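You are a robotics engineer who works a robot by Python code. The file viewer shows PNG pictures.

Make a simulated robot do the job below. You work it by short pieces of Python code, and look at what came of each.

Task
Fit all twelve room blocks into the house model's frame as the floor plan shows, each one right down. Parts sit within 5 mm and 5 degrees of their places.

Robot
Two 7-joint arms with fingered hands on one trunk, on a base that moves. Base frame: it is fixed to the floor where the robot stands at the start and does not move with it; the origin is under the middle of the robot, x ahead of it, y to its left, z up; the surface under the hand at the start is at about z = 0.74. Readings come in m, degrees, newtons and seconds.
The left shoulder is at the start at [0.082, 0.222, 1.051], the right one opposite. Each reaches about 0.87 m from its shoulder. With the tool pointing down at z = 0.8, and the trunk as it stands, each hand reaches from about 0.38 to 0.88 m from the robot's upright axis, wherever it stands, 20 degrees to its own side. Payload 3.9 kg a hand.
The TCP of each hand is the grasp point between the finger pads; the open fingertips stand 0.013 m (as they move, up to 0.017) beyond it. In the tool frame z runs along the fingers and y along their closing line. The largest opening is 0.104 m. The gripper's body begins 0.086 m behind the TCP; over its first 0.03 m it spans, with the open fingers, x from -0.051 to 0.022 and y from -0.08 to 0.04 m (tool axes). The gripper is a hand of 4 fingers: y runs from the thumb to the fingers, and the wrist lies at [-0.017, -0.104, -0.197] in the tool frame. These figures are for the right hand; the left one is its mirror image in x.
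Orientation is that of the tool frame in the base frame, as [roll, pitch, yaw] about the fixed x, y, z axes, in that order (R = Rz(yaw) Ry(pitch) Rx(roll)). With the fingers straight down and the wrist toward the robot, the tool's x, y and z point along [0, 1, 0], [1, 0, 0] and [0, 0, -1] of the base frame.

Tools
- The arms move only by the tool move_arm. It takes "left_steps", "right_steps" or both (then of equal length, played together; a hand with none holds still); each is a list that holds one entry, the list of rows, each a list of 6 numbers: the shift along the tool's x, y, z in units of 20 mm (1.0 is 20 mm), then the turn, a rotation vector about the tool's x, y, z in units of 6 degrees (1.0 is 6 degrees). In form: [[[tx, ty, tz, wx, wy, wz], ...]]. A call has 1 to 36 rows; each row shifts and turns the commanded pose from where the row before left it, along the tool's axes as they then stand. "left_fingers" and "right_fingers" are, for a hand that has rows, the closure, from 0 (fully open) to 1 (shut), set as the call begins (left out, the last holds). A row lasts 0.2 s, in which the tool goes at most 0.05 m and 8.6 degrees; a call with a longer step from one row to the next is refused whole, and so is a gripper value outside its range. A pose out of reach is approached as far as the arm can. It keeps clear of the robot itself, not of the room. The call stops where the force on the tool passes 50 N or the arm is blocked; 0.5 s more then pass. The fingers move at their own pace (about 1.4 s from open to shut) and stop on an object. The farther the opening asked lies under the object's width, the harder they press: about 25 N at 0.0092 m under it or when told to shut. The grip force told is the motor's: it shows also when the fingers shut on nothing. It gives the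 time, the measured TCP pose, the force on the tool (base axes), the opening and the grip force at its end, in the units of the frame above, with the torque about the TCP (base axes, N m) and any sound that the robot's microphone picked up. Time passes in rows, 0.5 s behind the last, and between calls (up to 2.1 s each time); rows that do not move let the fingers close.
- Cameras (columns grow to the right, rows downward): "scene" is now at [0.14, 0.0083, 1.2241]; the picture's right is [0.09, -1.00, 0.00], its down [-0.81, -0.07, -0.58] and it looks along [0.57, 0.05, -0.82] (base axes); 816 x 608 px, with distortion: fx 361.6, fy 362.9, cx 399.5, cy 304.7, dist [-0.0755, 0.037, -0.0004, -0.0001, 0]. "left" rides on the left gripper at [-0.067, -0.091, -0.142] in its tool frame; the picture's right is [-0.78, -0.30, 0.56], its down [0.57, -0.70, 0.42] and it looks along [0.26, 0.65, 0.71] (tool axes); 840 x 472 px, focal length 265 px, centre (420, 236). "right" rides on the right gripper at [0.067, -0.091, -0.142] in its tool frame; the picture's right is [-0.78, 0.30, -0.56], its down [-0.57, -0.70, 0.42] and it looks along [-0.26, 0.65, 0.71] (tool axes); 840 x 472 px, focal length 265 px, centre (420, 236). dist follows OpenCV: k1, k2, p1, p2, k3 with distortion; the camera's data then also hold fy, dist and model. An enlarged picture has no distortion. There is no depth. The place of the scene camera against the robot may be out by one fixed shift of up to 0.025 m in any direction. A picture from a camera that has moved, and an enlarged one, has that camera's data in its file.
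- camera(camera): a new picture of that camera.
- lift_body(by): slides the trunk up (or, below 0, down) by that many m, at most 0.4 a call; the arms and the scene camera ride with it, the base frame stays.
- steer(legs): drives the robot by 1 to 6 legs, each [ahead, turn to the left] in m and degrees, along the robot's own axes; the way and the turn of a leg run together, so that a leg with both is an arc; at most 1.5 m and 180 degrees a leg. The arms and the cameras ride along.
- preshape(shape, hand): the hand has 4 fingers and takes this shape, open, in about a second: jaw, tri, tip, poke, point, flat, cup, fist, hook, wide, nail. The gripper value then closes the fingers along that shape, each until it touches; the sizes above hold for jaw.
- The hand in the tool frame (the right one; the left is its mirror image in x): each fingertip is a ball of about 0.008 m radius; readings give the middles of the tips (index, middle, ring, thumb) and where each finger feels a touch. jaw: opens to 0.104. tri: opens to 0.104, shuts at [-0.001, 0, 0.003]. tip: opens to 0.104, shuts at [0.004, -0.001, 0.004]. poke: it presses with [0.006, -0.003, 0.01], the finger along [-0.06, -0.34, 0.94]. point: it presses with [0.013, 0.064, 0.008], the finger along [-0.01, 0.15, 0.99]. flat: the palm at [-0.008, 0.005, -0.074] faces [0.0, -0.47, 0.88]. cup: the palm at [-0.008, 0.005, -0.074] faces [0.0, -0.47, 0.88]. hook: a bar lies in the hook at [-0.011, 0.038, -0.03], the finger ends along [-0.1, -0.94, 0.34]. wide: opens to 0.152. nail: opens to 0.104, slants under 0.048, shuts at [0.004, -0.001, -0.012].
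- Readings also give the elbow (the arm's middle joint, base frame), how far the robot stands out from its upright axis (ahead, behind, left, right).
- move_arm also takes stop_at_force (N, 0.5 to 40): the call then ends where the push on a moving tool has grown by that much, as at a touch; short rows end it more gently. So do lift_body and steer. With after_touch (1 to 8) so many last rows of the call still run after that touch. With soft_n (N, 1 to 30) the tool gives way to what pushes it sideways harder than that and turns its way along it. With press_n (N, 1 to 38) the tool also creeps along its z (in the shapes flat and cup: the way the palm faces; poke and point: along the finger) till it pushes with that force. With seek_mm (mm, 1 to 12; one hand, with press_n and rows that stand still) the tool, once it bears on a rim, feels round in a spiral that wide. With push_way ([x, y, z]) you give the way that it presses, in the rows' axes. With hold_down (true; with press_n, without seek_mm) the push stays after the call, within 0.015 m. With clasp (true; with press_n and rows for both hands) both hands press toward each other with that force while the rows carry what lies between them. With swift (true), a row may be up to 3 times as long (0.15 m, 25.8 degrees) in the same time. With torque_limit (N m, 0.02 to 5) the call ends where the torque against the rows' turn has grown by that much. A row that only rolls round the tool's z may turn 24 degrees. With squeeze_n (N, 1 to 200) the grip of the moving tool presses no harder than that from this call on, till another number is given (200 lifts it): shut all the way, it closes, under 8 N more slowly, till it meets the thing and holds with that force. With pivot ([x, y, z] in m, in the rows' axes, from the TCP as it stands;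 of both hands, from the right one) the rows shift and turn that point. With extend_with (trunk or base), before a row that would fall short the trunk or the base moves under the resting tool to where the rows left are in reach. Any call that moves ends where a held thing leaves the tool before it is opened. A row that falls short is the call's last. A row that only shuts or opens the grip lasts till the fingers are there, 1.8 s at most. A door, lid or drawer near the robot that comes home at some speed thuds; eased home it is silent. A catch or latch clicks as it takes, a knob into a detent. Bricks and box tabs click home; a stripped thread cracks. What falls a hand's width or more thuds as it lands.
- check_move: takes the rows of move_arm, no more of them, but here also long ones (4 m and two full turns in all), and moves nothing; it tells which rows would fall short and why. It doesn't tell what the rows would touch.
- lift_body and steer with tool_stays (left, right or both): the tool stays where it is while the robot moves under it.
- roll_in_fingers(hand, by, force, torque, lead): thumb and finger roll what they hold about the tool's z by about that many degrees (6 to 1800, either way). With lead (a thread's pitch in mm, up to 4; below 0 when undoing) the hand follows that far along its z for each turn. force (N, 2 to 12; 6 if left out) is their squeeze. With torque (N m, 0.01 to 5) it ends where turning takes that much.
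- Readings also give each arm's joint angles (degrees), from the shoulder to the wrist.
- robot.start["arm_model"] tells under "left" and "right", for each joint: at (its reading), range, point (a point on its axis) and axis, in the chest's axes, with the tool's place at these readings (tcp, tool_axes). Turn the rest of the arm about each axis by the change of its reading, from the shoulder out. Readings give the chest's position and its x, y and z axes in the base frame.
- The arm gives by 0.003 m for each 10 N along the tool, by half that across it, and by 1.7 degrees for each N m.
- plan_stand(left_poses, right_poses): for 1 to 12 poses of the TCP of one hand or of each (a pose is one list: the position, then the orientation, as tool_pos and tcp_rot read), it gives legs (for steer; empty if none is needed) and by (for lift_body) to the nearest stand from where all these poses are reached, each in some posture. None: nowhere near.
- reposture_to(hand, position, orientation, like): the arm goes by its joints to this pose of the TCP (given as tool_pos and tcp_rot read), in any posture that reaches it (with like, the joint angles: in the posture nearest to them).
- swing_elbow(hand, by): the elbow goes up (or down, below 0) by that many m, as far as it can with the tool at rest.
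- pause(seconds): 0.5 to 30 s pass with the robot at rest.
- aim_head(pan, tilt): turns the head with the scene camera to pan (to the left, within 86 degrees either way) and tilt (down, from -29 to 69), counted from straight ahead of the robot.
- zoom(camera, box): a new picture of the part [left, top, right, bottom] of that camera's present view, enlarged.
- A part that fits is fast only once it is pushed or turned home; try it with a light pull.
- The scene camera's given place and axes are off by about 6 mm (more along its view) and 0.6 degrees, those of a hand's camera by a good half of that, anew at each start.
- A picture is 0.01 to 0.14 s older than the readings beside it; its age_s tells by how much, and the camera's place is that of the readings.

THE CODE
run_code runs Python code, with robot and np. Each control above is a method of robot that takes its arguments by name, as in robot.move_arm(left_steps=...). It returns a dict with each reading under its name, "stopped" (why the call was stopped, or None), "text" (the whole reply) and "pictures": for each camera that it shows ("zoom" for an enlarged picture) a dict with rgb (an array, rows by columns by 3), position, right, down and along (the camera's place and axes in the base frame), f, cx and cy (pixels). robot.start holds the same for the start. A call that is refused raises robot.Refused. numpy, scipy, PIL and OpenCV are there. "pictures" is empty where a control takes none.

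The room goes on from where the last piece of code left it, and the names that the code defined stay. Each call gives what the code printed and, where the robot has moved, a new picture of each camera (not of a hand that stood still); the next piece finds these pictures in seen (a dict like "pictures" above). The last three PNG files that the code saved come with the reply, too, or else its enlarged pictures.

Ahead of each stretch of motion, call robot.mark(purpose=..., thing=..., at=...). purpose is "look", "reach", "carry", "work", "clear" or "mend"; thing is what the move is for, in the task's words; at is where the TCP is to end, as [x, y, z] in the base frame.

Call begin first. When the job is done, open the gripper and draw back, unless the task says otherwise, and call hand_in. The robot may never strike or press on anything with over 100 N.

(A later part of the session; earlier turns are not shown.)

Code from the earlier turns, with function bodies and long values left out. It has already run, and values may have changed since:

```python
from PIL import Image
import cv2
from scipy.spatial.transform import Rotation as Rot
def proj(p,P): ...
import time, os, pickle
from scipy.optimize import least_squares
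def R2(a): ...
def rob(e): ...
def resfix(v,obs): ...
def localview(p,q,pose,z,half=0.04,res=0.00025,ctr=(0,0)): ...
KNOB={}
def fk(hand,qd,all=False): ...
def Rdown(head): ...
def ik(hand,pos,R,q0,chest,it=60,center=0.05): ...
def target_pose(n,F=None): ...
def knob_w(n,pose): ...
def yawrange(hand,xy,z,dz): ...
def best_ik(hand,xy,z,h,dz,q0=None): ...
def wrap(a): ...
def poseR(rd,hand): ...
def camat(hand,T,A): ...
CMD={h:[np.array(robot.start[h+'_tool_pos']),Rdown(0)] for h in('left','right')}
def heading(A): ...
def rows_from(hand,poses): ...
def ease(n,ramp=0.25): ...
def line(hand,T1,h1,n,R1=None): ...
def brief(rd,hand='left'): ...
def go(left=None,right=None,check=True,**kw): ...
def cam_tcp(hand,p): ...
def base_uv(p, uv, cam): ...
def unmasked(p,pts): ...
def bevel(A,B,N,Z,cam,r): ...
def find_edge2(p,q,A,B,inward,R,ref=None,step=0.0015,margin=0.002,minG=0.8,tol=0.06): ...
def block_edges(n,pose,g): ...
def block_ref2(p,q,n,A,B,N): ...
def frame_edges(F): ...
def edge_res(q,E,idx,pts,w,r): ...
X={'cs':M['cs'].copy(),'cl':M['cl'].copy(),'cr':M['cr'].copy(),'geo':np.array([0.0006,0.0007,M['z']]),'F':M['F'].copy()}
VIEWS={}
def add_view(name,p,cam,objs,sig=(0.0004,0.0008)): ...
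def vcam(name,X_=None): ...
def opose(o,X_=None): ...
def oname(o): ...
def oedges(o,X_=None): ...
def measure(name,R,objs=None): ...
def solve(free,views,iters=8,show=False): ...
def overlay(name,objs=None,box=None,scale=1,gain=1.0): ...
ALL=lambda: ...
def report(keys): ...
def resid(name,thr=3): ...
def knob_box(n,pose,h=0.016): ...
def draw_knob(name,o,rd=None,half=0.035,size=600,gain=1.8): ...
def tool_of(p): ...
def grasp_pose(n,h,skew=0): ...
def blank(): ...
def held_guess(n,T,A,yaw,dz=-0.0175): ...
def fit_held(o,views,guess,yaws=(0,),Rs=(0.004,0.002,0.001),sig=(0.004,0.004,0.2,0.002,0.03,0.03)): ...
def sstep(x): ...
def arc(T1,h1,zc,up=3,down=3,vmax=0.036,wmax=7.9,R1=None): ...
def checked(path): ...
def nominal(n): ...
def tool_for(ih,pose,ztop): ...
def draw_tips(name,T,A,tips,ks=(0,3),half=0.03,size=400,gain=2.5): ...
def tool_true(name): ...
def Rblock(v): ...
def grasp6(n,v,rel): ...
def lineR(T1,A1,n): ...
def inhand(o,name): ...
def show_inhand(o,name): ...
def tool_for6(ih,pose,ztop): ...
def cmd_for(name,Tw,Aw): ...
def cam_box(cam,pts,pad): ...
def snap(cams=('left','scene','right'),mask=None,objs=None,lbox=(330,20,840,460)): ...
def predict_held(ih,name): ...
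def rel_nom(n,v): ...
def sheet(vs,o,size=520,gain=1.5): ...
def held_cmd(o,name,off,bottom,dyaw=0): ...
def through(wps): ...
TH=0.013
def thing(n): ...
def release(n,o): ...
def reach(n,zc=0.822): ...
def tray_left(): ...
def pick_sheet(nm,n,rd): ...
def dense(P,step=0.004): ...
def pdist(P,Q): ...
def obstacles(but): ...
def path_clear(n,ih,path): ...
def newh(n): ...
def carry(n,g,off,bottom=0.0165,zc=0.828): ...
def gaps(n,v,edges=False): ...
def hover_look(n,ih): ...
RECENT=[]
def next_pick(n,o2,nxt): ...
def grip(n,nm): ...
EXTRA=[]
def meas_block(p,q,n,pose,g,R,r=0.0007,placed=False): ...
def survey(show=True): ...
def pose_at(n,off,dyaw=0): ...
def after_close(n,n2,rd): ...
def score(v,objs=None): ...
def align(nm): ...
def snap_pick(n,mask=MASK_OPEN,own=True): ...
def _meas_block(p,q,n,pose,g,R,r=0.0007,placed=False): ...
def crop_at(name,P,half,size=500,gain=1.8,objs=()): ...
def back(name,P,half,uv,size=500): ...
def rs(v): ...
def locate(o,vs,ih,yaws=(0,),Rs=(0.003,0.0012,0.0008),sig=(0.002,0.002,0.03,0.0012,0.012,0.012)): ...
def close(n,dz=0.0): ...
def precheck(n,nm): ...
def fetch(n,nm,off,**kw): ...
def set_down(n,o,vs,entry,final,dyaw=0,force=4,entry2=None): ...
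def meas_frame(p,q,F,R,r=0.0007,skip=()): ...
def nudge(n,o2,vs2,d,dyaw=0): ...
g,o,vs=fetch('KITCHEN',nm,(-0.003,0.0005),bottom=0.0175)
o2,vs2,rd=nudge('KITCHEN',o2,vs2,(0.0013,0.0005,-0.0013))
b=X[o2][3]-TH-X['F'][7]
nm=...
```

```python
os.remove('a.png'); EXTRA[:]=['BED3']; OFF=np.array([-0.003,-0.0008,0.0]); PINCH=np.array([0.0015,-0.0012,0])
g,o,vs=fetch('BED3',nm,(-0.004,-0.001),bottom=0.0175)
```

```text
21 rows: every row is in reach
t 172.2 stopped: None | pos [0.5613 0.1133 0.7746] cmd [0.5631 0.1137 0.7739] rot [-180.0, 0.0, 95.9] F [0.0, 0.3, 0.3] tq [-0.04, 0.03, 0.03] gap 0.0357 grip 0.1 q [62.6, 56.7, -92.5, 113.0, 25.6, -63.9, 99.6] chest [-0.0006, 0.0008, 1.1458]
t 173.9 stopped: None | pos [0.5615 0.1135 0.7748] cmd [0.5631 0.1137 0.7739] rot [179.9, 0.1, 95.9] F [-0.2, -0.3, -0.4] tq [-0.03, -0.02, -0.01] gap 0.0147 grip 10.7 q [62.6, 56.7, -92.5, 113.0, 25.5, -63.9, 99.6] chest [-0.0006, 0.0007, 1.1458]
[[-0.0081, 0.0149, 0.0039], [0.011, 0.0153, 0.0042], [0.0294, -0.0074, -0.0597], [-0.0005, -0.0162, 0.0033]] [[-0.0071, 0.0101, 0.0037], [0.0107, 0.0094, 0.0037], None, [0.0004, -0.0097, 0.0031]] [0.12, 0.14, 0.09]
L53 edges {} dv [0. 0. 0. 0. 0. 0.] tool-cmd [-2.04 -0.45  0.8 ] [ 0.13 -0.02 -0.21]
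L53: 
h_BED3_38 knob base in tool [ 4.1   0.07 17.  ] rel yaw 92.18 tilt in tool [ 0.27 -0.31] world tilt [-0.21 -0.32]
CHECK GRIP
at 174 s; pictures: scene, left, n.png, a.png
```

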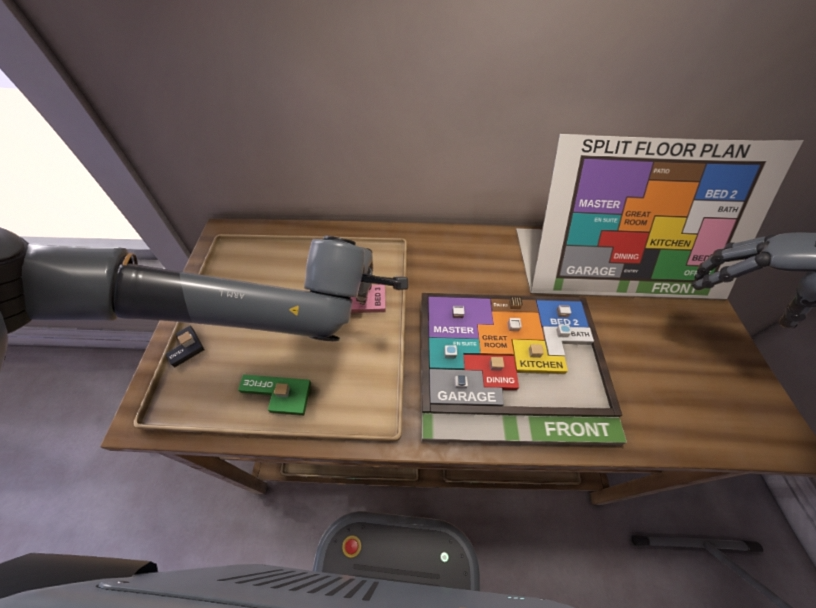

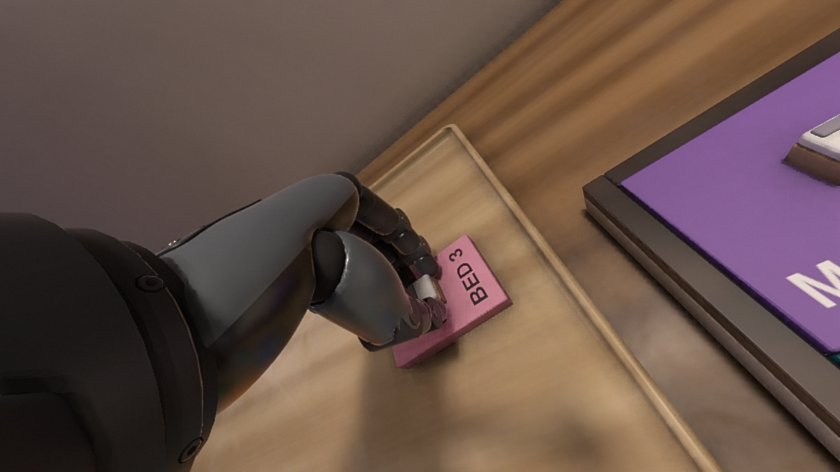

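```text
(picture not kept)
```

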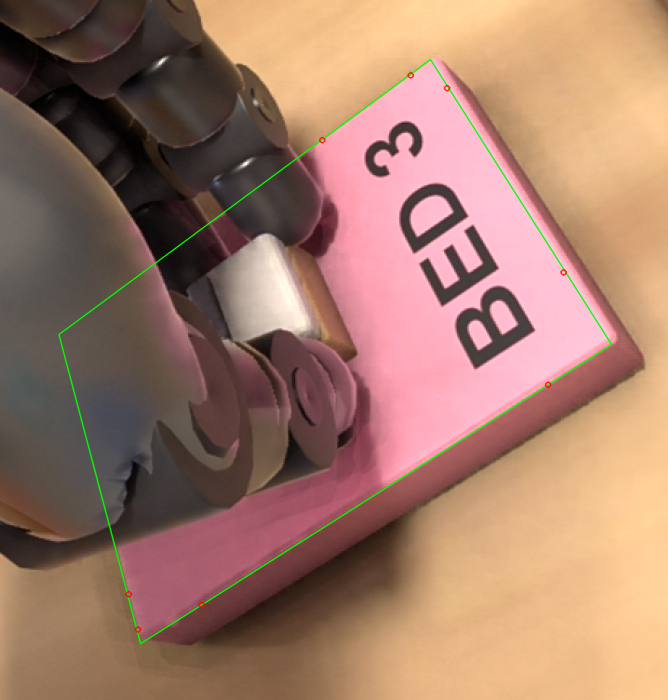

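```python
g['ih']=(g['ih'][0]+[-0.0015,-0.0005,-0.0005],Rot.from_rotvec([0,0,np.radians(0.8)]).as_matrix()@g['ih'][1])
rd=carry('BED3',g,(-0.004,-0.001),bottom=0.0175)
if rd and not rd['stopped']: o,vs=hover_look('BED3',g['ih']); os.remove('n.png')
```

```text
clear (np.float64(0.004166145201962901), 'BATH', 19)
20 rows: every row is in reach
t 178.3 stopped: None | pos [ 0.4399 -0.2955  0.8079] cmd [ 0.4437 -0.2936  0.8075] rot [179.9, 0.0, 2.1] F [-0.3, -0.2, 0.6] tq [-0.01, -0.04, -0.02] gap 0.0147 grip 11.0 q [88.1, 3.7, -94.2, 76.9, 85.9, -31.7, 4.8] chest [-0.0005, 0.0005, 1.1462]
[[-0.0081, 0.0149, 0.0039], [0.011, 0.0153, 0.0042], [0.0302, -0.0045, -0.0639], [-0.0005, -0.0162, 0.0033]] [[-0.0068, 0.0112, 0.0041], [0.0111, 0.0104, 0.0035], None, [0.0005, -0.0094, 0.0028]]
h_BED3_39 off nominal (mm,mm,deg) [-5.73 -1.35  0.91] bottom over floor 17.91 sd [0.12 0.1  2.32 0.16 3.6  3.29] edges [3, 3, 4]
h_BED3_39 knob base in tool [ 2.49 -0.78 15.78] rel yaw 92.55 tilt in tool [0.34 1.05] world tilt [0.95 0.34]
tool-cmd [-4.6  -1.58 -0.31] [-0.08 -0.04 -0.26]
L54: 
S54: p_BATH/0 [0.76, 0.03]; 
R54: 
{'MASTER': [0.64, 0.74, -0.12], 'ENSUITE': [1.1, 0.66, -0.12], 'GARAGE': [-0.23, 0.84, -0.01], 'DINING': [-1.09, 1.81, 0.05], 'PATIO': [0.61, 0.68, 0.15], 'GREAT': [1.34, 1.52, -0.05], 'BED2': [0.58, 1.08, -0.19], 'BATH': [1.34, -0.25, -0.25], 'KITCHEN': [1.35, 1.29, -0.4]}
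now [-5.77 -1.31  0.91] gaps {'BATH': 1.41, 'KITCHEN': 3.22, 'wall1': -0.94}
at 178 s; pictures: scene, left, a.png
```

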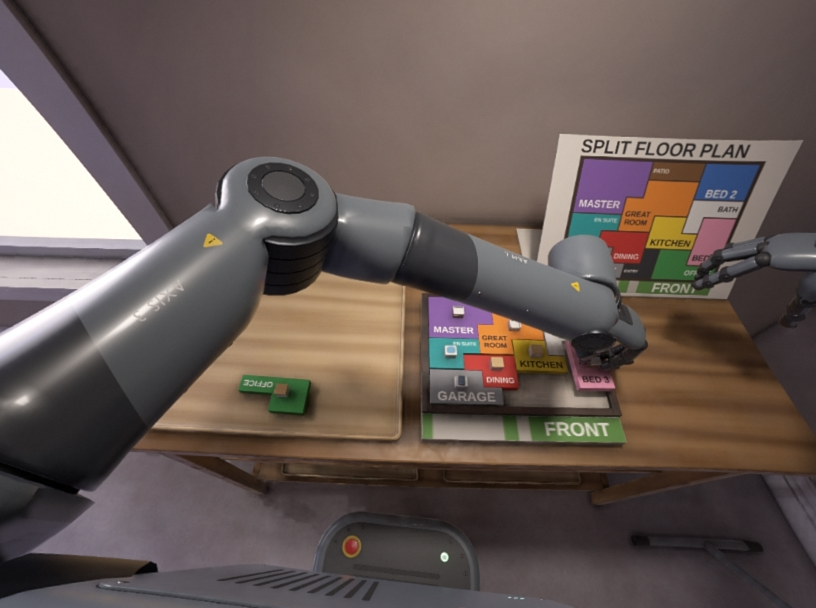

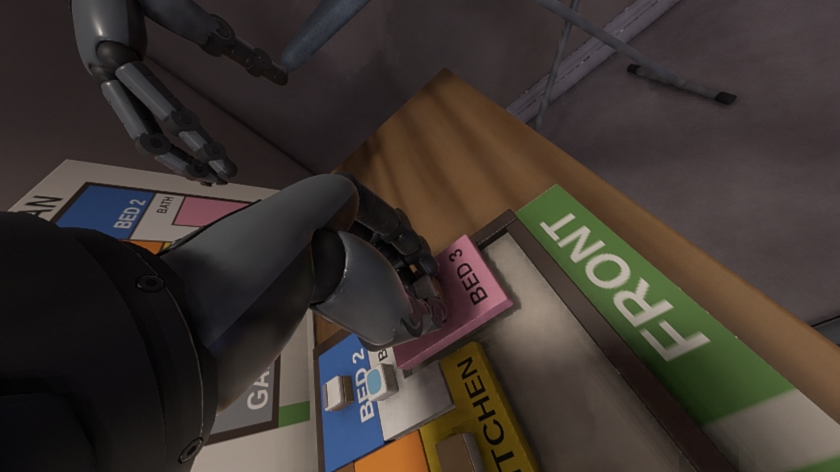

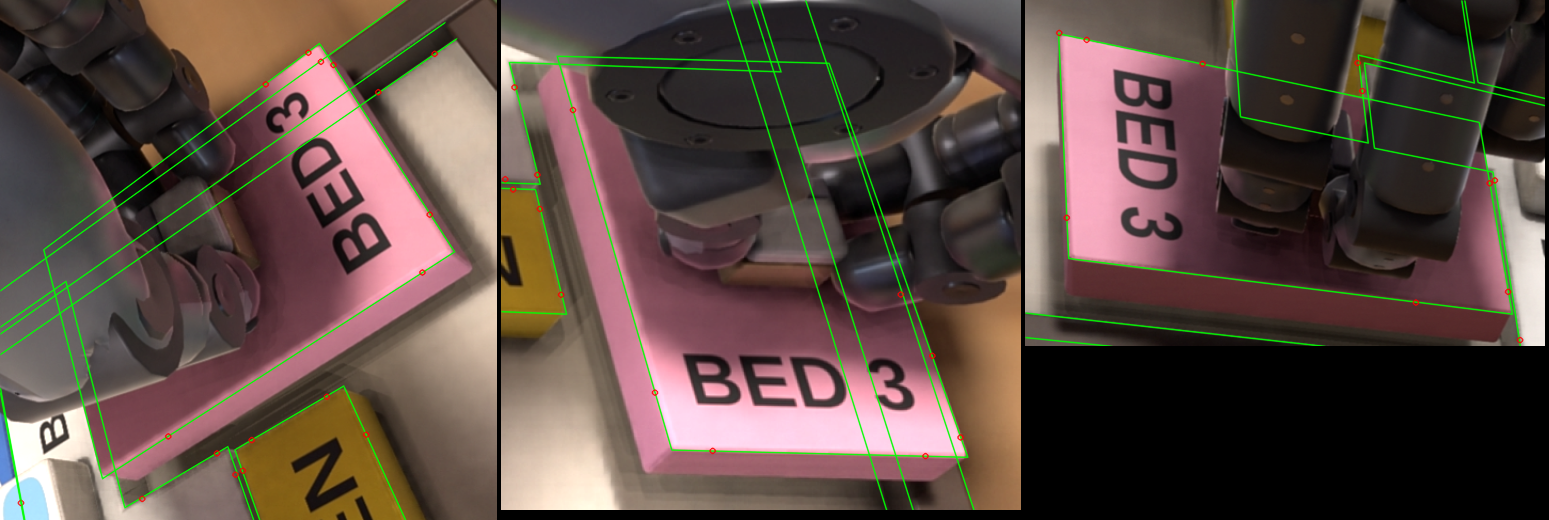

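```python
def set_down2(n,o,vs,wps,force=4):
    ih=inhand(o,vs[0]); v=vs[0]
    wp=[(*held_cmd(o,v,(x/1000,y/1000),b/1000),k) for x,y,b,k in wps]
    robot.mark(purpose='carry',thing=thing(n),at=wp[-1][0].tolist()); c0=CMD['left'][0].copy()
    rd=go(left=through(wp),stop_at_force=force); print(rd['left_fingertips'],rd.get('left_touch'))
    RECENT[:]=RECENT[-6:]+vs
    o2,vs2=hover_look(n,ih); RECENT.extend(vs2)
    if rd['stopped']:
        T0,A0=tool_true(v); T,A=tool_true(vs2[0]); CMD['left'][0]=np.r_[CMD['left'][0][:2],T[2]-(T0[2]-c0[2])-0.0004]
    b=X[o2][3]-TH-X['F'][7]; cur=rel_nom(n,X[o2])
    ok=abs(b)<0.0008 and np.abs(X[o2][4:]).max()<0.015 and np.abs(cur[:2]-np.array(wps[-1][:2])).max()<1.5 and abs(cur[2])<1.0
    print('SEATED' if ok else 'CHECK SEAT',round(b*1000,2)); return ok,o2,vs2,rd
ok,o2,vs2,rd=set_down2('BED3',o,vs,[(-3.5,-2.0,15.5,2),(-3,-2.0,10.4,2),(-3,-0.1,10.4,2),(-2.5,-0.1,2,2),(2.0,-0.6,1.0,2),(2.0,-0.6,-0.9,1)])
```

```text
t 180.8 stopped: None | pos [ 0.4485 -0.2949  0.7891] cmd [ 0.4513 -0.2921  0.7886] rot [179.2, 0.1, 1.4] F [-0.4, 0.1, 0.8] tq [0.01, 0.04, -0.02] gap 0.0147 grip 10.9 q [85.2, 2.6, -94.1, 73.5, 87.3, -30.9, -0.7] chest [-0.0008, 0.0006, 1.1462]
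[[-0.0081, 0.0149, 0.0039], [0.011, 0.0153, 0.0042], [0.0302, -0.0045, -0.0639], [-0.0005, -0.0162, 0.0033]] [[-0.0063, 0.0106, 0.0038], [0.0111, 0.0093, 0.0045], None, [-0.0005, -0.0103, 0.0019]]
h_BED3_40 off nominal (mm,mm,deg) [ 2.09 -0.34  0.17] bottom over floor -0.11 sd [0.13 0.15 3.56 0.18 3.83 4.42] edges [3, 3, 4]
h_BED3_40 knob base in tool [ 2.16 -0.53 15.53] rel yaw 92.66 tilt in tool [0.22 1.32] world tilt [0.38 0.28]
tool-cmd [-4.13 -1.05  0.3 ] [ 0.04  0.35 -0.21]
L55: 
S55: p_BATH/3 [0.91, -0.46]; 
R55: p_BATH/1 [0.69, 0.54]; 
{'MASTER': [0.65, 0.73, -0.14], 'ENSUITE': [1.13, 0.65, -0.15], 'GARAGE': [-0.25, 0.86, 0.0], 'DINING': [-1.07, 1.79, 0.06], 'PATIO': [0.62, 0.65, 0.16], 'GREAT': [1.35, 1.51, -0.06], 'BED2': [0.63, 1.05, -0.14], 'BATH': [1.39, -0.18, -0.18], 'KITCHEN': [1.34, 1.34, -0.43]}
now [ 2.1  -0.34  0.15] gaps {'BATH': 0.02, 'KITCHEN': 2.61, 'wall1': 0.61}
SEATED -0.14
at 181 s; pictures: scene, left, a.png
```

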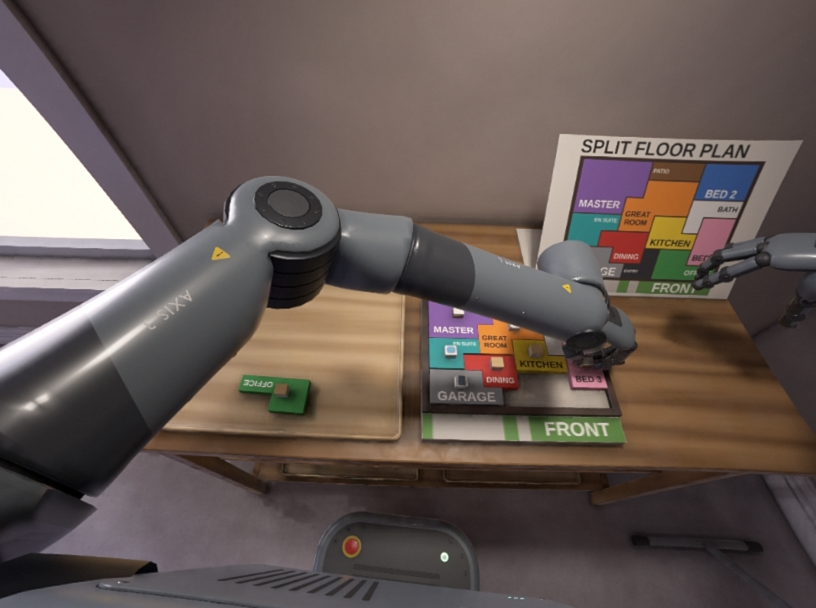

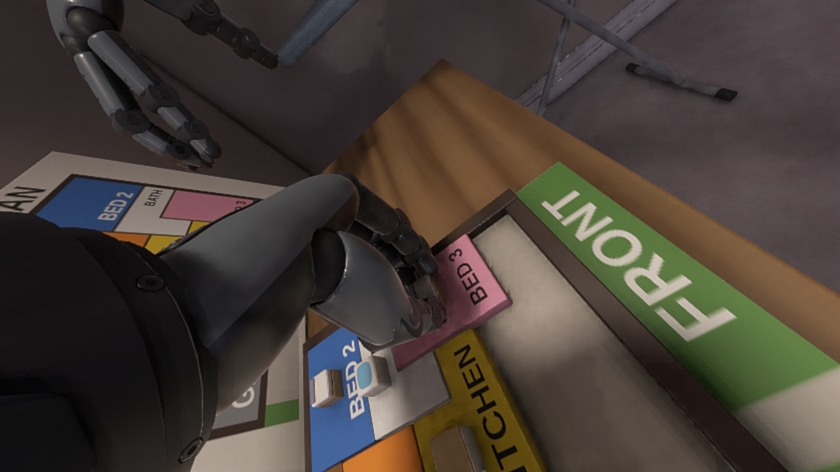

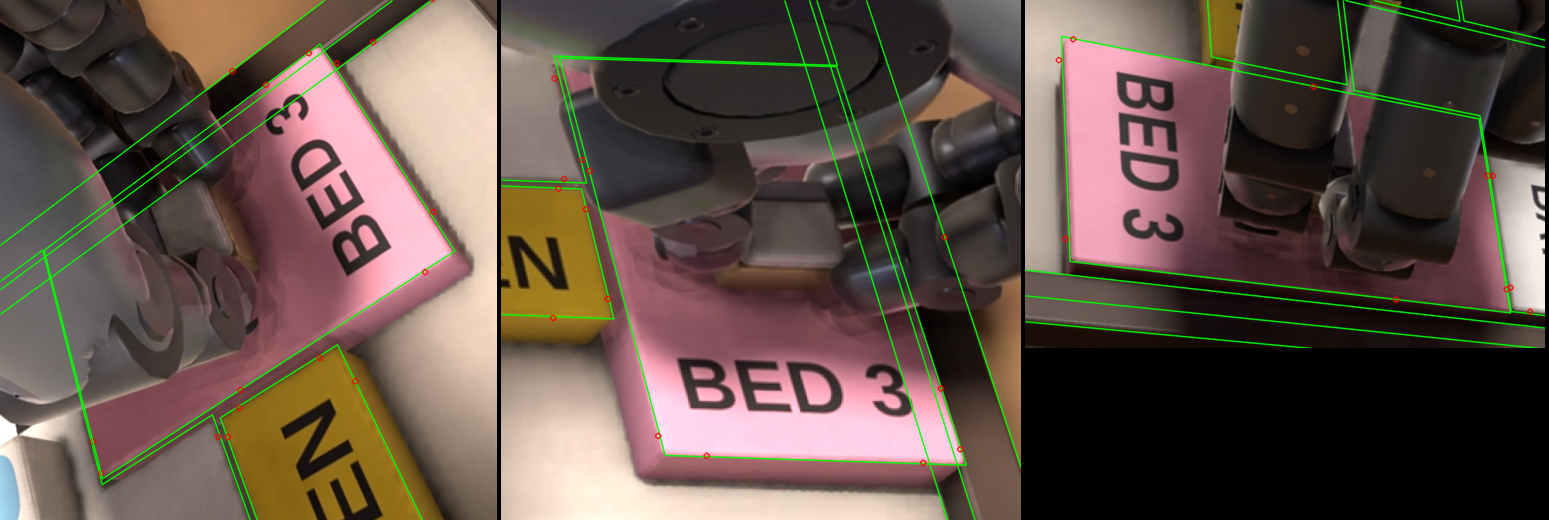

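```python
EXTRA[:]=[]; OFF=np.array([-0.002,0.001,0.001])
nm=next_pick('BED3',o2,'ENTRY'); os.remove('b.png'); sv=survey()
for off in((-0.0025,-0.004),(0.0,-0.004),(0.0,0.0018)): print(off,gaps('ENTRY',pose_at('ENTRY',off)))
```

```text
t 183.2 stopped: None | pos [ 0.45   -0.2943  0.8132] cmd [ 0.4513 -0.2921  0.8126] rot [179.2, 0.0, 1.4] F [-0.4, -0.1, -0.2] tq [-0.02, -0.01, -0.02] gap 0.0349 grip 0.1 q [88.4, 4.6, -93.4, 76.5, 88.6, -31.7, 1.1] chest [0.0003, -0.0007, 1.1449]
27 rows: every row is in reach
t 188.9 stopped: None | pos [0.4281 0.4169 0.7906] cmd [0.4293 0.4186 0.7892] rot [180.0, -0.2, 44.8] F [-0.2, 0.5, 0.3] tq [0.03, -0.02, 0.01] gap 0.0349 grip 0.1 q [76.9, 107.5, -111.9, 113.5, 137.8, -24.5, -65.0] chest [-0.0002, 0.0002, 1.1446]
L56 edges {'t_ENTRY': 4, 't_OFFICE': 5} dv [-0.2  0.2  0.6 -0.6 -0.6  0. ] tool-cmd [-1.01 -0.48  0.6 ] [ 0.19 -0.19 -0.49]
L56: 
{'MASTER': [0.68, 0.74, -0.13], 'ENSUITE': [1.11, 0.72, -0.09], 'GARAGE': [-0.24, 0.91, -0.03], 'DINING': [-1.1, 1.69, 0.06], 'PATIO': [0.67, 0.65, 0.13], 'GREAT': [1.36, 1.48, -0.05], 'BED2': [0.79, 0.97, -0.0], 'BATH': [1.6, 0.59, -0.05], 'KITCHEN': [1.41, 1.34, -0.43], 'BED3': [2.19, 0.09, 0.07]}
S57: 
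R57: 
(-0.0025, -0.004) {'KITCHEN': 4.92, 'GARAGE': 5.89, 'DINING': 2.39, 'wall2': -1.44}
(0.0, -0.004) {'KITCHEN': 2.42, 'GARAGE': 5.89, 'DINING': -0.11, 'wall2': 1.06}
(0.0, 0.0018) {'KITCHEN': 2.46, 'GARAGE': 0.09, 'DINING': -0.11, 'wall2': 1.06}
at 189 s; pictures: scene, left, a.png
```

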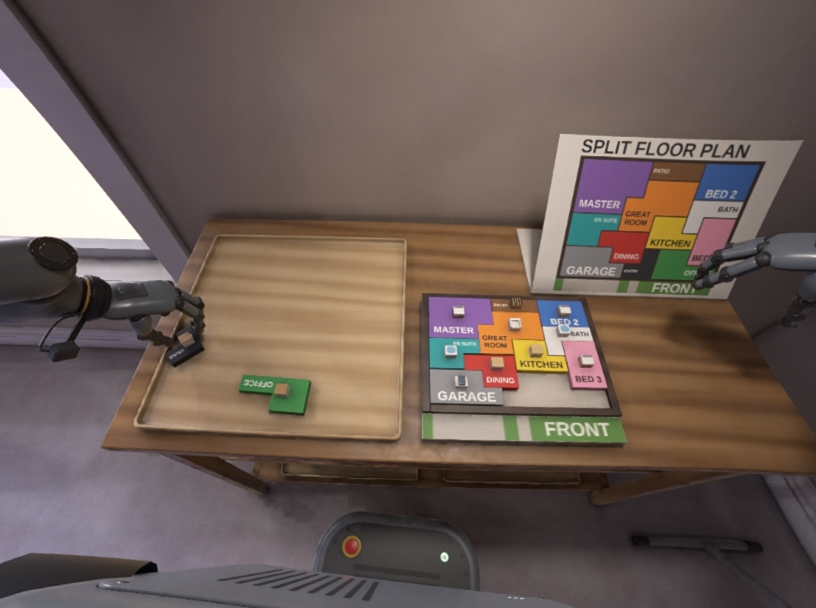

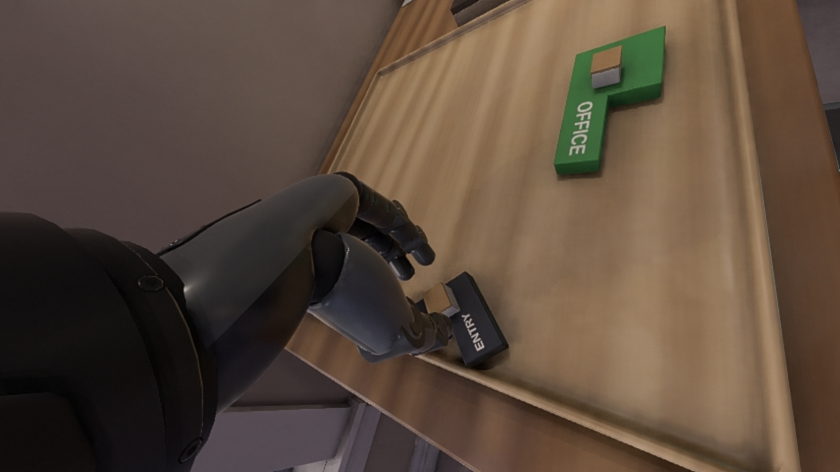

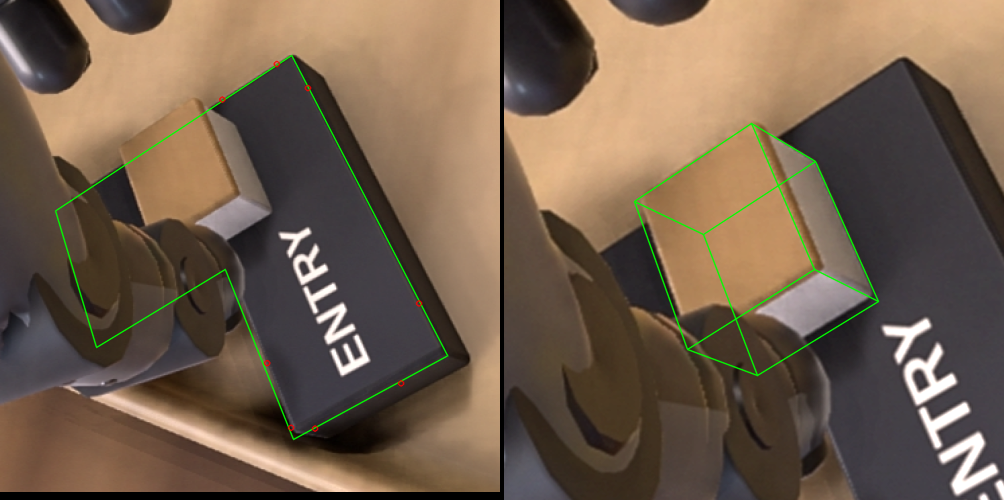

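```python
os.remove('a.png'); KNOB['ENTRY']=np.array([0.0002,-0.0089]); EXTRA[:]=['ENTRY']; OFF=np.array([-0.0038,-0.001,0.0]); PINCH=np.array([0.0012,-0.0012,0])
g,o,vs=fetch('ENTRY',nm,(-0.002,-0.004),bottom=0.0175)
```

```text
27 rows: every row is in reach
t 190.0 stopped: None | pos [0.4277 0.4194 0.7732] cmd [0.4282 0.42   0.7726] rot [-179.7, 0.2, 45.2] F [-1.0, 0.1, 0.2] tq [-0.03, -0.02, 0.01] gap 0.0349 grip 0.0 q [74.8, 105.1, -111.9, 111.4, 140.8, -23.1, -67.7] chest [-0.0002, 0.0002, 1.1446]
t 191.9 stopped: None | pos [0.4275 0.4195 0.7732] cmd [0.4282 0.42   0.7726] rot [-179.7, 0.2, 45.2] F [-0.3, -0.2, 0.0] tq [0.01, -0.03, 0.01] gap 0.0149 grip 11.4 q [74.8, 105.1, -111.9, 111.4, 140.8, -23.1, -67.7] chest [-0.0002, 0.0001, 1.1446]
[[-0.0077, 0.0138, 0.0042], [0.0115, 0.013, 0.0043], [0.0298, -0.0056, -0.0623], [-0.0003, -0.0182, 0.0026]] [[-0.0081, 0.0084, 0.0037], [0.0091, 0.0081, 0.0042], None, [-0.0008, -0.0117, 0.003]] [-0.12, -0.14, 0.24]
L58 edges {'t_OFFICE': 4} dv [-0.3  1.1 -0.  -0.6 -0.5  0.5] tool-cmd [-1.66  1.01  1.91] [ 0.31  0.07 -0.49]
L58: 
h_ENTRY_41 knob base in tool [ 1.74 -0.01 17.2 ] rel yaw 90.03 tilt in tool [-0.03 -0.02] world tilt [0.16 0.2 ]
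grip ok
clear (np.float64(0.004511934705383913), 'KITCHEN', 25)
26 rows: every row is in reach
t 197.6 stopped: None | pos [ 0.3888 -0.1936  0.8078] cmd [ 0.3908 -0.1933  0.8082] rot [-180.0, 0.0, 3.5] F [-0.9, -0.2, -0.3] tq [-0.01, 0.01, 0.04] gap 0.0145 grip 11.1 q [80.7, 25.4, -96.0, 108.0, 59.5, -34.1, 25.5] chest [0.0007, 0.0013, 1.1445]
[[-0.0077, 0.0138, 0.0042], [0.0115, 0.013, 0.0043], [0.03, -0.0051, -0.0645], [-0.0003, -0.0182, 0.0026]] [[-0.0084, 0.0078, 0.0037], [0.0079, 0.0079, 0.0037], None, [-0.0006, -0.012, 0.0029]]
h_ENTRY_42 off nominal (mm,mm,deg) [-3.24 -5.47 -0.47] bottom over floor 16.23 sd [ 0.14  0.31  6.12  0.36 11.42 10.4 ] edges [0, 1, 3]
h_ENTRY_42 knob base in tool [ 0.24  2.14 17.69] rel yaw 90.01 tilt in tool [0.86 0.12] world tilt [-0.16  0.75]
tool-cmd [-3.68 -0.23 -0.77] [-0.23 -0.12 -0.45]
L59: 
S59: p_MASTER/1 [0.43, 0.91]; 
R59: 
{'MASTER': [0.65, 0.85, -0.06], 'ENSUITE': [1.09, 0.8, -0.05], 'GARAGE': [-0.25, 0.93, -0.04], 'DINING': [-1.08, 1.74, 0.03], 'PATIO': [0.68, 0.7, 0.17], 'GREAT': [1.37, 1.55, -0.03], 'BED2': [0.84, 1.03, 0.02], 'BATH': [1.63, 0.7, -0.04], 'KITCHEN': [1.45, 1.41, -0.46], 'BED3': [2.24, 0.19, 0.05]}
now [-3.21 -5.4  -0.43] gaps {'KITCHEN': 5.85, 'GARAGE': 7.17, 'DINING': 2.86, 'wall2': -2.33}
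at 198 s; pictures: scene, left, a.png
```

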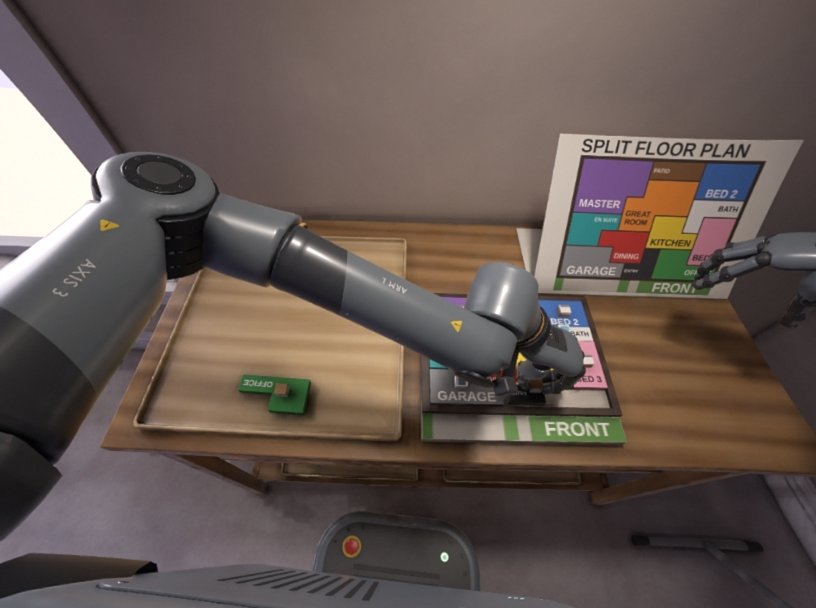

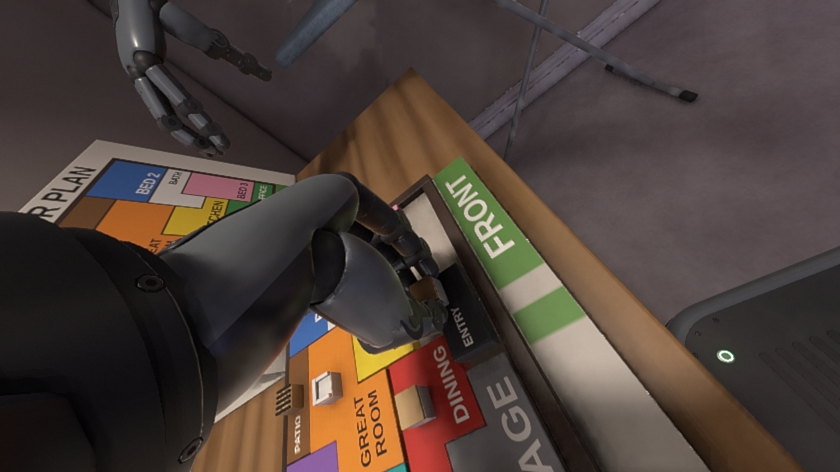

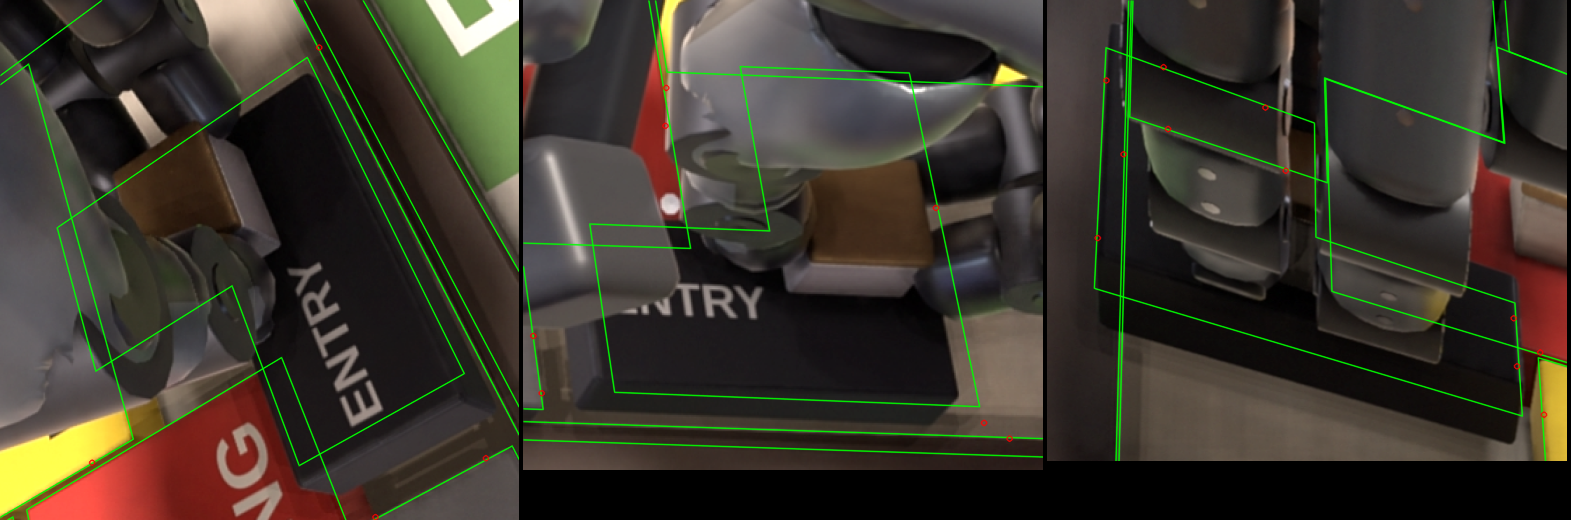

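```python
vp=predict_held(g['ih'],vs[0]); print(rel_nom('ENTRY',vp),(vp[3]-X['zp'][0])*1000)
Pc=np.r_[vp[:2],vp[3]]+[-0.004,0,0]
def gcrop(name,P,half,size,objs,gam=0.6,gain=2.2):
    im,Mx=crop_at(name,P,half,size,gain=gain,objs=()); im=(255*(im/255.)**gam).astype(np.uint8); q=vcam(name)
    for v,n in objs:
        A=block_edges(n,v,X['geo'][0])[0]
        for P_,col in((A,(0,255,0)),(A-Rblock(v)[:,2]*TH,(0,200,255))):
            for k,u in enumerate(proj(q,P_)@Mx[:,:2].T+Mx[:,2]): cv2.circle(im,tuple((u*16).astype(int).tolist()),32,col,1,cv2.LINE_AA,4)
    return im
Image.fromarray(gcrop(vs[0],Pc,0.055,800,[(vp,'ENTRY')])).save('a.png')
Image.fromarray(np.hstack([gcrop(v,Pc,0.048,700,[(vp,'ENTRY')]) for v in vs[1:]])).save('c.png')
for v in vs: print(v,(proj(vcam(v),block_edges('ENTRY',vp,0.0005)[0])@crop_at(v,Pc,0.055 if v==vs[0] else 0.048,800 if v==vs[0] else 700)[1][:,:2].T+crop_at(v,Pc,0.055 if v==vs[0] else 0.048,800 if v==vs[0] else 700)[1][:,2]).round().tolist())
```

```text
[-1.75 -3.27 -0.44] 16.77371519502302
L59 [[194.0, 560.0], [148.0, 384.0], [454.0, 181.0], [644.0, 569.0], [442.0, 678.0], [361.0, 458.0]]
S59 [[274.0, 90.0], [479.0, 98.0], [561.0, 503.0], [119.0, 486.0], [91.0, 282.0], [309.0, 290.0]]
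R59 [[672.0, 433.0], [681.0, 572.0], [152.0, 418.0], [165.0, 122.0], [423.0, 212.0], [425.0, 353.0]]
at 198 s; pictures: a.png, c.png
```

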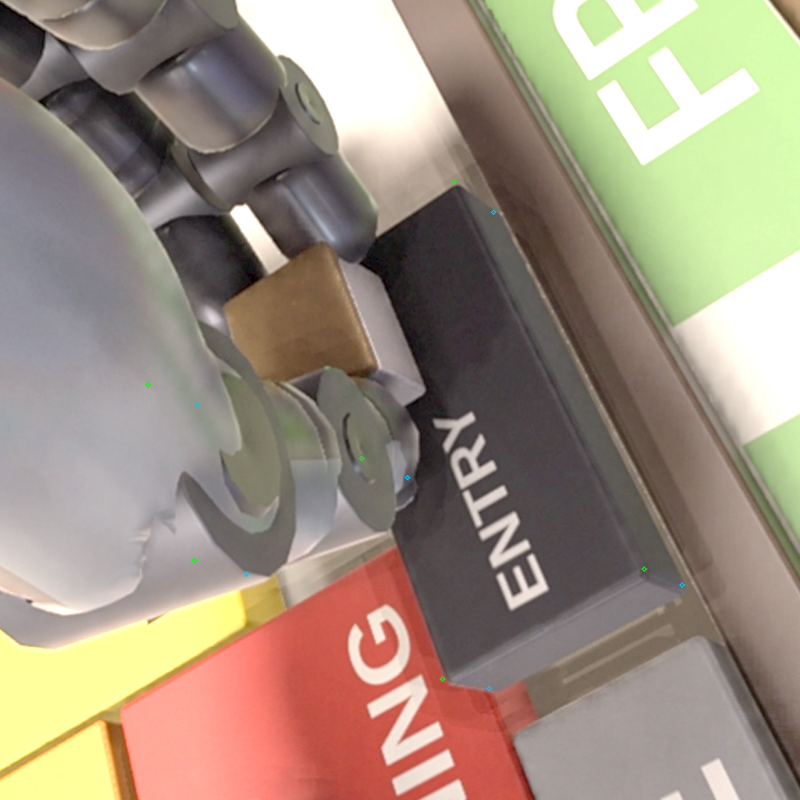

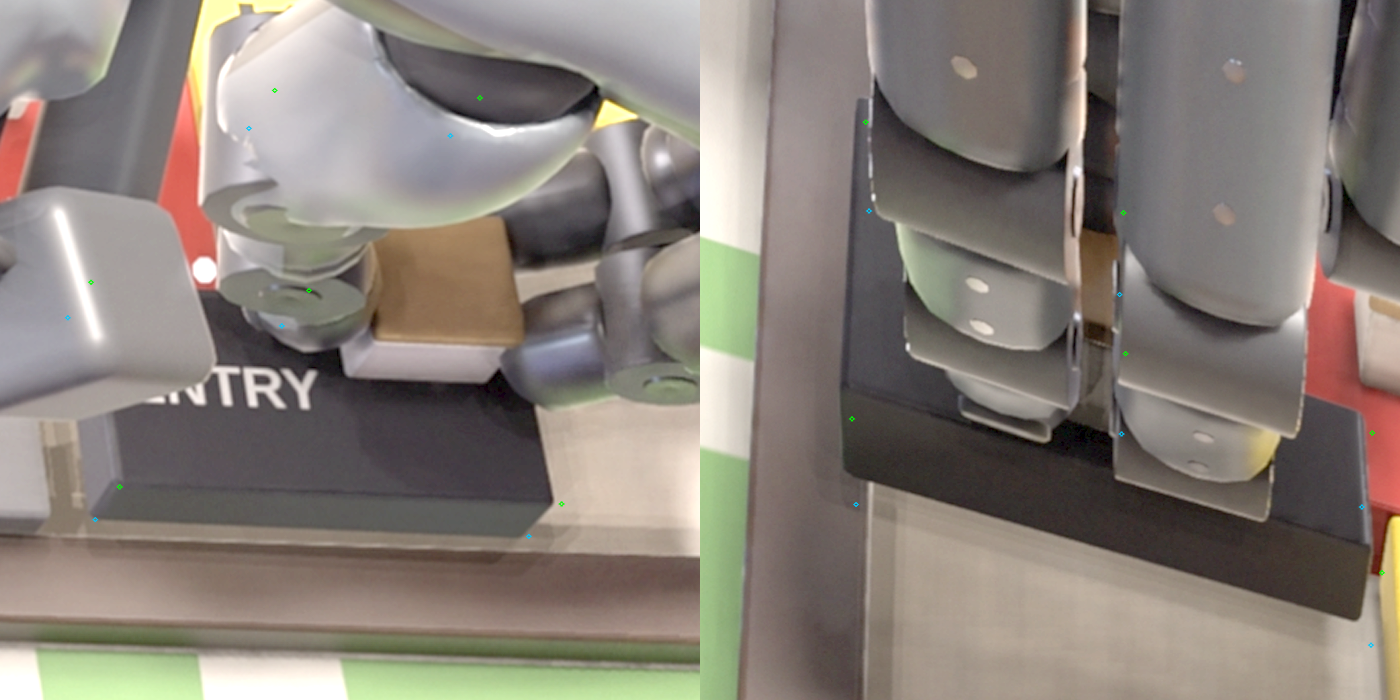

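```python
for v in vs:
    VIEWS[v]['obs'].pop(o,None); print(v,(X['v_'+v]*1000).round(2),{k:x[0].tolist() for k,x in VIEWS[v]['obs'].items()})
solve(['v_'+v for v in vs],vs)
for v in vs: print(v,(X['v_'+v]*1000).round(2)); 
print([(X['v_'+v]*1000).round(2) for v in('R54','R55','R57')])
VIEWS[vs[2]]['objs'].remove(o)
overlay(vs[2],scale=900,gain=1.4).save('a.png'); os.remove('c.png'); VIEWS[vs[2]]['objs'].append(o)
```

```text
L59 [-0.2   0.59  0.1   0.67 -0.82 -1.25] {'F': [2, 5, 9], 'p_GARAGE': [1, 2, 3, 4], 'p_DINING': [2, 3], 'p_GREAT': [2, 3, 4, 6], 'p_KITCHEN': [0, 5], 'p_MASTER': [2]}
S59 [-0.05  0.38  0.44  0.5   0.43 -0.3 ] {'F': [2, 4, 5, 9], 'p_MASTER': [0, 1], 'p_ENSUITE': [4, 5], 'p_GARAGE': [0, 2, 3, 4, 5], 'p_DINING': [1], 'p_BED2': [0, 1, 2], 'p_BATH': [2], 'p_BED3': [0, 1, 2]}
R59 [-1.64 -0.26 -0.43 -1.11 -0.86 -0.76] {'F': [1, 4, 6, 7], 'p_MASTER': [0, 1, 2, 3, 4, 5], 'p_ENSUITE': [0, 1, 2, 5], 'p_GARAGE': [3, 4], 'p_DINING': [0, 1], 'p_PATIO': [0, 1, 2, 3], 'p_GREAT': [0, 1, 2, 3, 4, 5, 6, 7], 'p_BED2': [0, 1, 2, 3], 'p_BATH': [0, 1, 2, 3, 4, 5], 'p_KITCHEN': [0, 1, 2, 3, 4, 5], 'p_BED3': [0, 1, 2, 3]}
L59 [-0.2   0.61  0.07  0.72 -0.81 -1.22]
S59 [-0.01  0.34  0.41  0.44  0.36 -0.31]
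R59 [-1.69 -0.27 -0.4  -1.08 -0.77 -0.74]
[array([-1.46, -0.75, -0.18, -1.59, -1.46, -0.89]), array([-1.66, -0.21, -0.03, -1.12, -1.22, -0.22]), array([-1.57, -0.44, -0.39, -1.32, -1.04, -0.68])]
at 198 s; pictures: a.png
```

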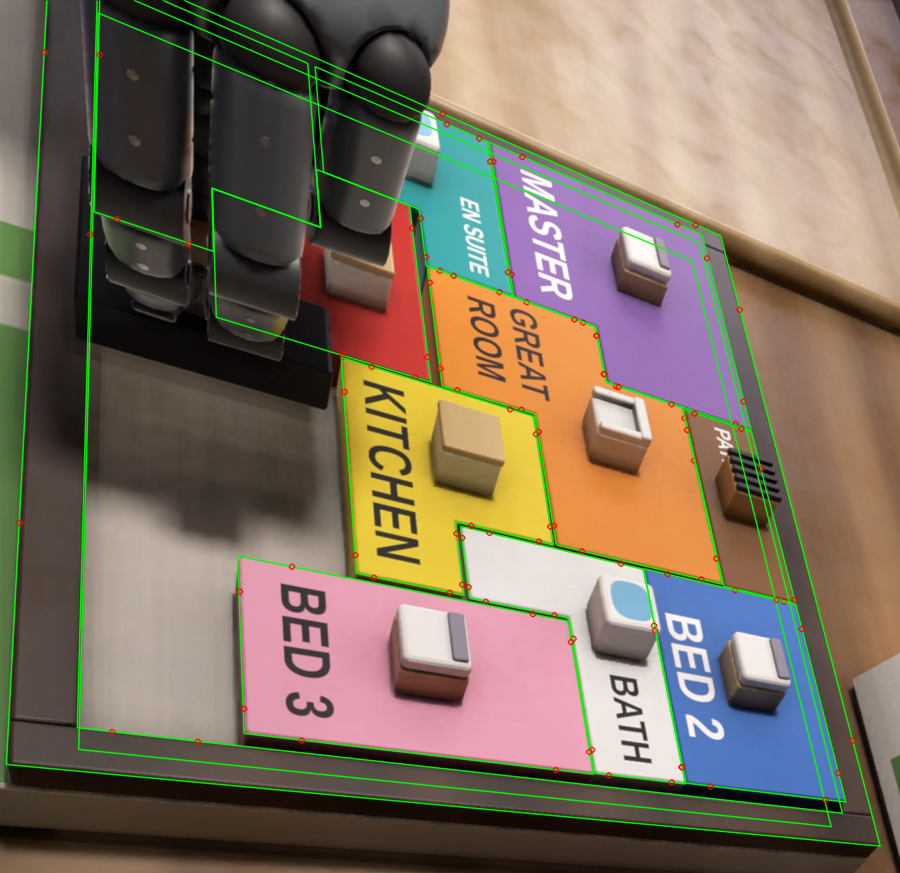

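```python
def corner_fit(n,vs,Pc,spec,v0):
    pts=[]
    for v,half,size,L in spec:
        pts+=[(v,i,b,back(v,Pc,half,uv,size)) for i,b,uv in L]
    def rs(v):
        A=block_edges(n,v,0.0005)[0]; r=[]
        for nm_,i,b,uv in pts:
            q=vcam(nm_); P=A[i]-b*TH*Rblock(v)[:,2]; r.append((proj(q,P)-uv)/q['f']*((P-q['position'])@q['along'])/0.0003)
        return np.r_[np.ravel(r),v[4:]/0.03]
    r=least_squares(rs,v0,x_scale=0.01); print(rel_nom(n,r.x),'bottom',((r.x[3]-X['zp'][0])*1000).round(2),'tilt',np.degrees(r.x[4:]).round(2),(r.fun*0.3).round(2)); return r.x
X[o]=corner_fit('ENTRY',vs,Pc,[(vs[0],0.055,800,[(2,0,(457,182)),(3,0,(645,571)),(4,0,(445,683)),(3,1,(687,588)),(4,1,(492,692))]),
 (vs[1],0.048,700,[(2,0,(554,502)),(3,0,(113,487)),(2,1,(521,539)),(3,1,(86,522))]),
 (vs[2],0.048,700,[(0,0,(664,411)),(1,0,(671,544)),(2,0,(141,386)),(3,0,(156,98)),(1,1,(661,622)),(2,1,(144,474))])],vp)
show_inhand(o,vs[0]); print(gaps('ENTRY',X[o])); os.remove('a.png')
```

```text
[-2.85 -1.71 -0.72] bottom 19.19 tilt [-0.73 -0.13] [-0.05 -0.44  0.65  0.53 -0.01  0.36  0.16  0.32  0.01  0.28  0.43  0.4  -0.13  0.01  0.57 -0.17  0.33 -0.27  0.12 -0.21  0.35  0.5  -0.27  0.21  0.03 -0.32
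  0.22 -0.06 -0.11  0.18 -0.13 -0.02]
h_ENTRY_42 knob base in tool [ 0.6  -1.52 14.73] rel yaw 89.76 tilt in tool [ 0.02 -0.5 ] world tilt [-0.73 -0.13]
{'KITCHEN': 5.5, 'GARAGE': 3.37, 'DINING': 2.32, 'wall2': -2.09}
at 198 s; pictures: none, as the robot has not moved
```

```python
ih=inhand(o,vs[0]); v=vs[0]; n='ENTRY'
wp=[(*held_cmd(o,v,(x/1000,y/1000),b/1000),k) for x,y,b,k in[(-2.8,-2,15.5,2),(-2.8,-2,10.2,2),(0.7,-2,10.2,2),(0.7,-2,2,2),(0.4,1.5,1,2),(0.4,1.5,-1.0,1)]]
robot.mark(purpose='carry',thing=thing(n),at=wp[-1][0].tolist()); c0=CMD['left'][0].copy()
rd=go(left=through(wp),stop_at_force=4); print(rd['left_fingertips'],rd.get('left_touch'))
vs2=snap(); vp=predict_held(ih,vs2[0]); print(rel_nom(n,vp),(vp[3]-X['zp'][0])*1000,np.degrees(vp[4:]))
Pc=np.r_[vp[:2],vp[3]]+[-0.004,0,0]
Image.fromarray(np.hstack([gcrop(v_,Pc,0.052,520,[(vp,n)]) for v_ in vs2])).save('a.png')
```

```text
t 200.1 stopped: None | pos [ 0.3903 -0.1916  0.7898] cmd [ 0.394  -0.1901  0.7879] rot [-179.2, 0.0, 3.9] F [1.4, -0.7, 3.1] tq [0.0, 0.01, -0.03] gap 0.0124 grip 11.0 q [78.9, 24.3, -97.1, 106.1, 57.9, -33.8, 25.5] chest [0.0008, 0.0012, 1.1445]
[[-0.0079, 0.0132, 0.0055], [0.0106, 0.0138, 0.0044], [0.0299, -0.0039, -0.0644], [0.0004, -0.0168, 0.0029]] [[-0.0083, 0.0092, 0.0053], [0.0094, 0.0089, 0.004], None, [-0.0002, -0.0111, 0.0029]]
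[-0.5   0.34 -0.15] 0.7443556177127997 [0.0641 0.0188]
at 200 s; pictures: scene, left, a.png
```

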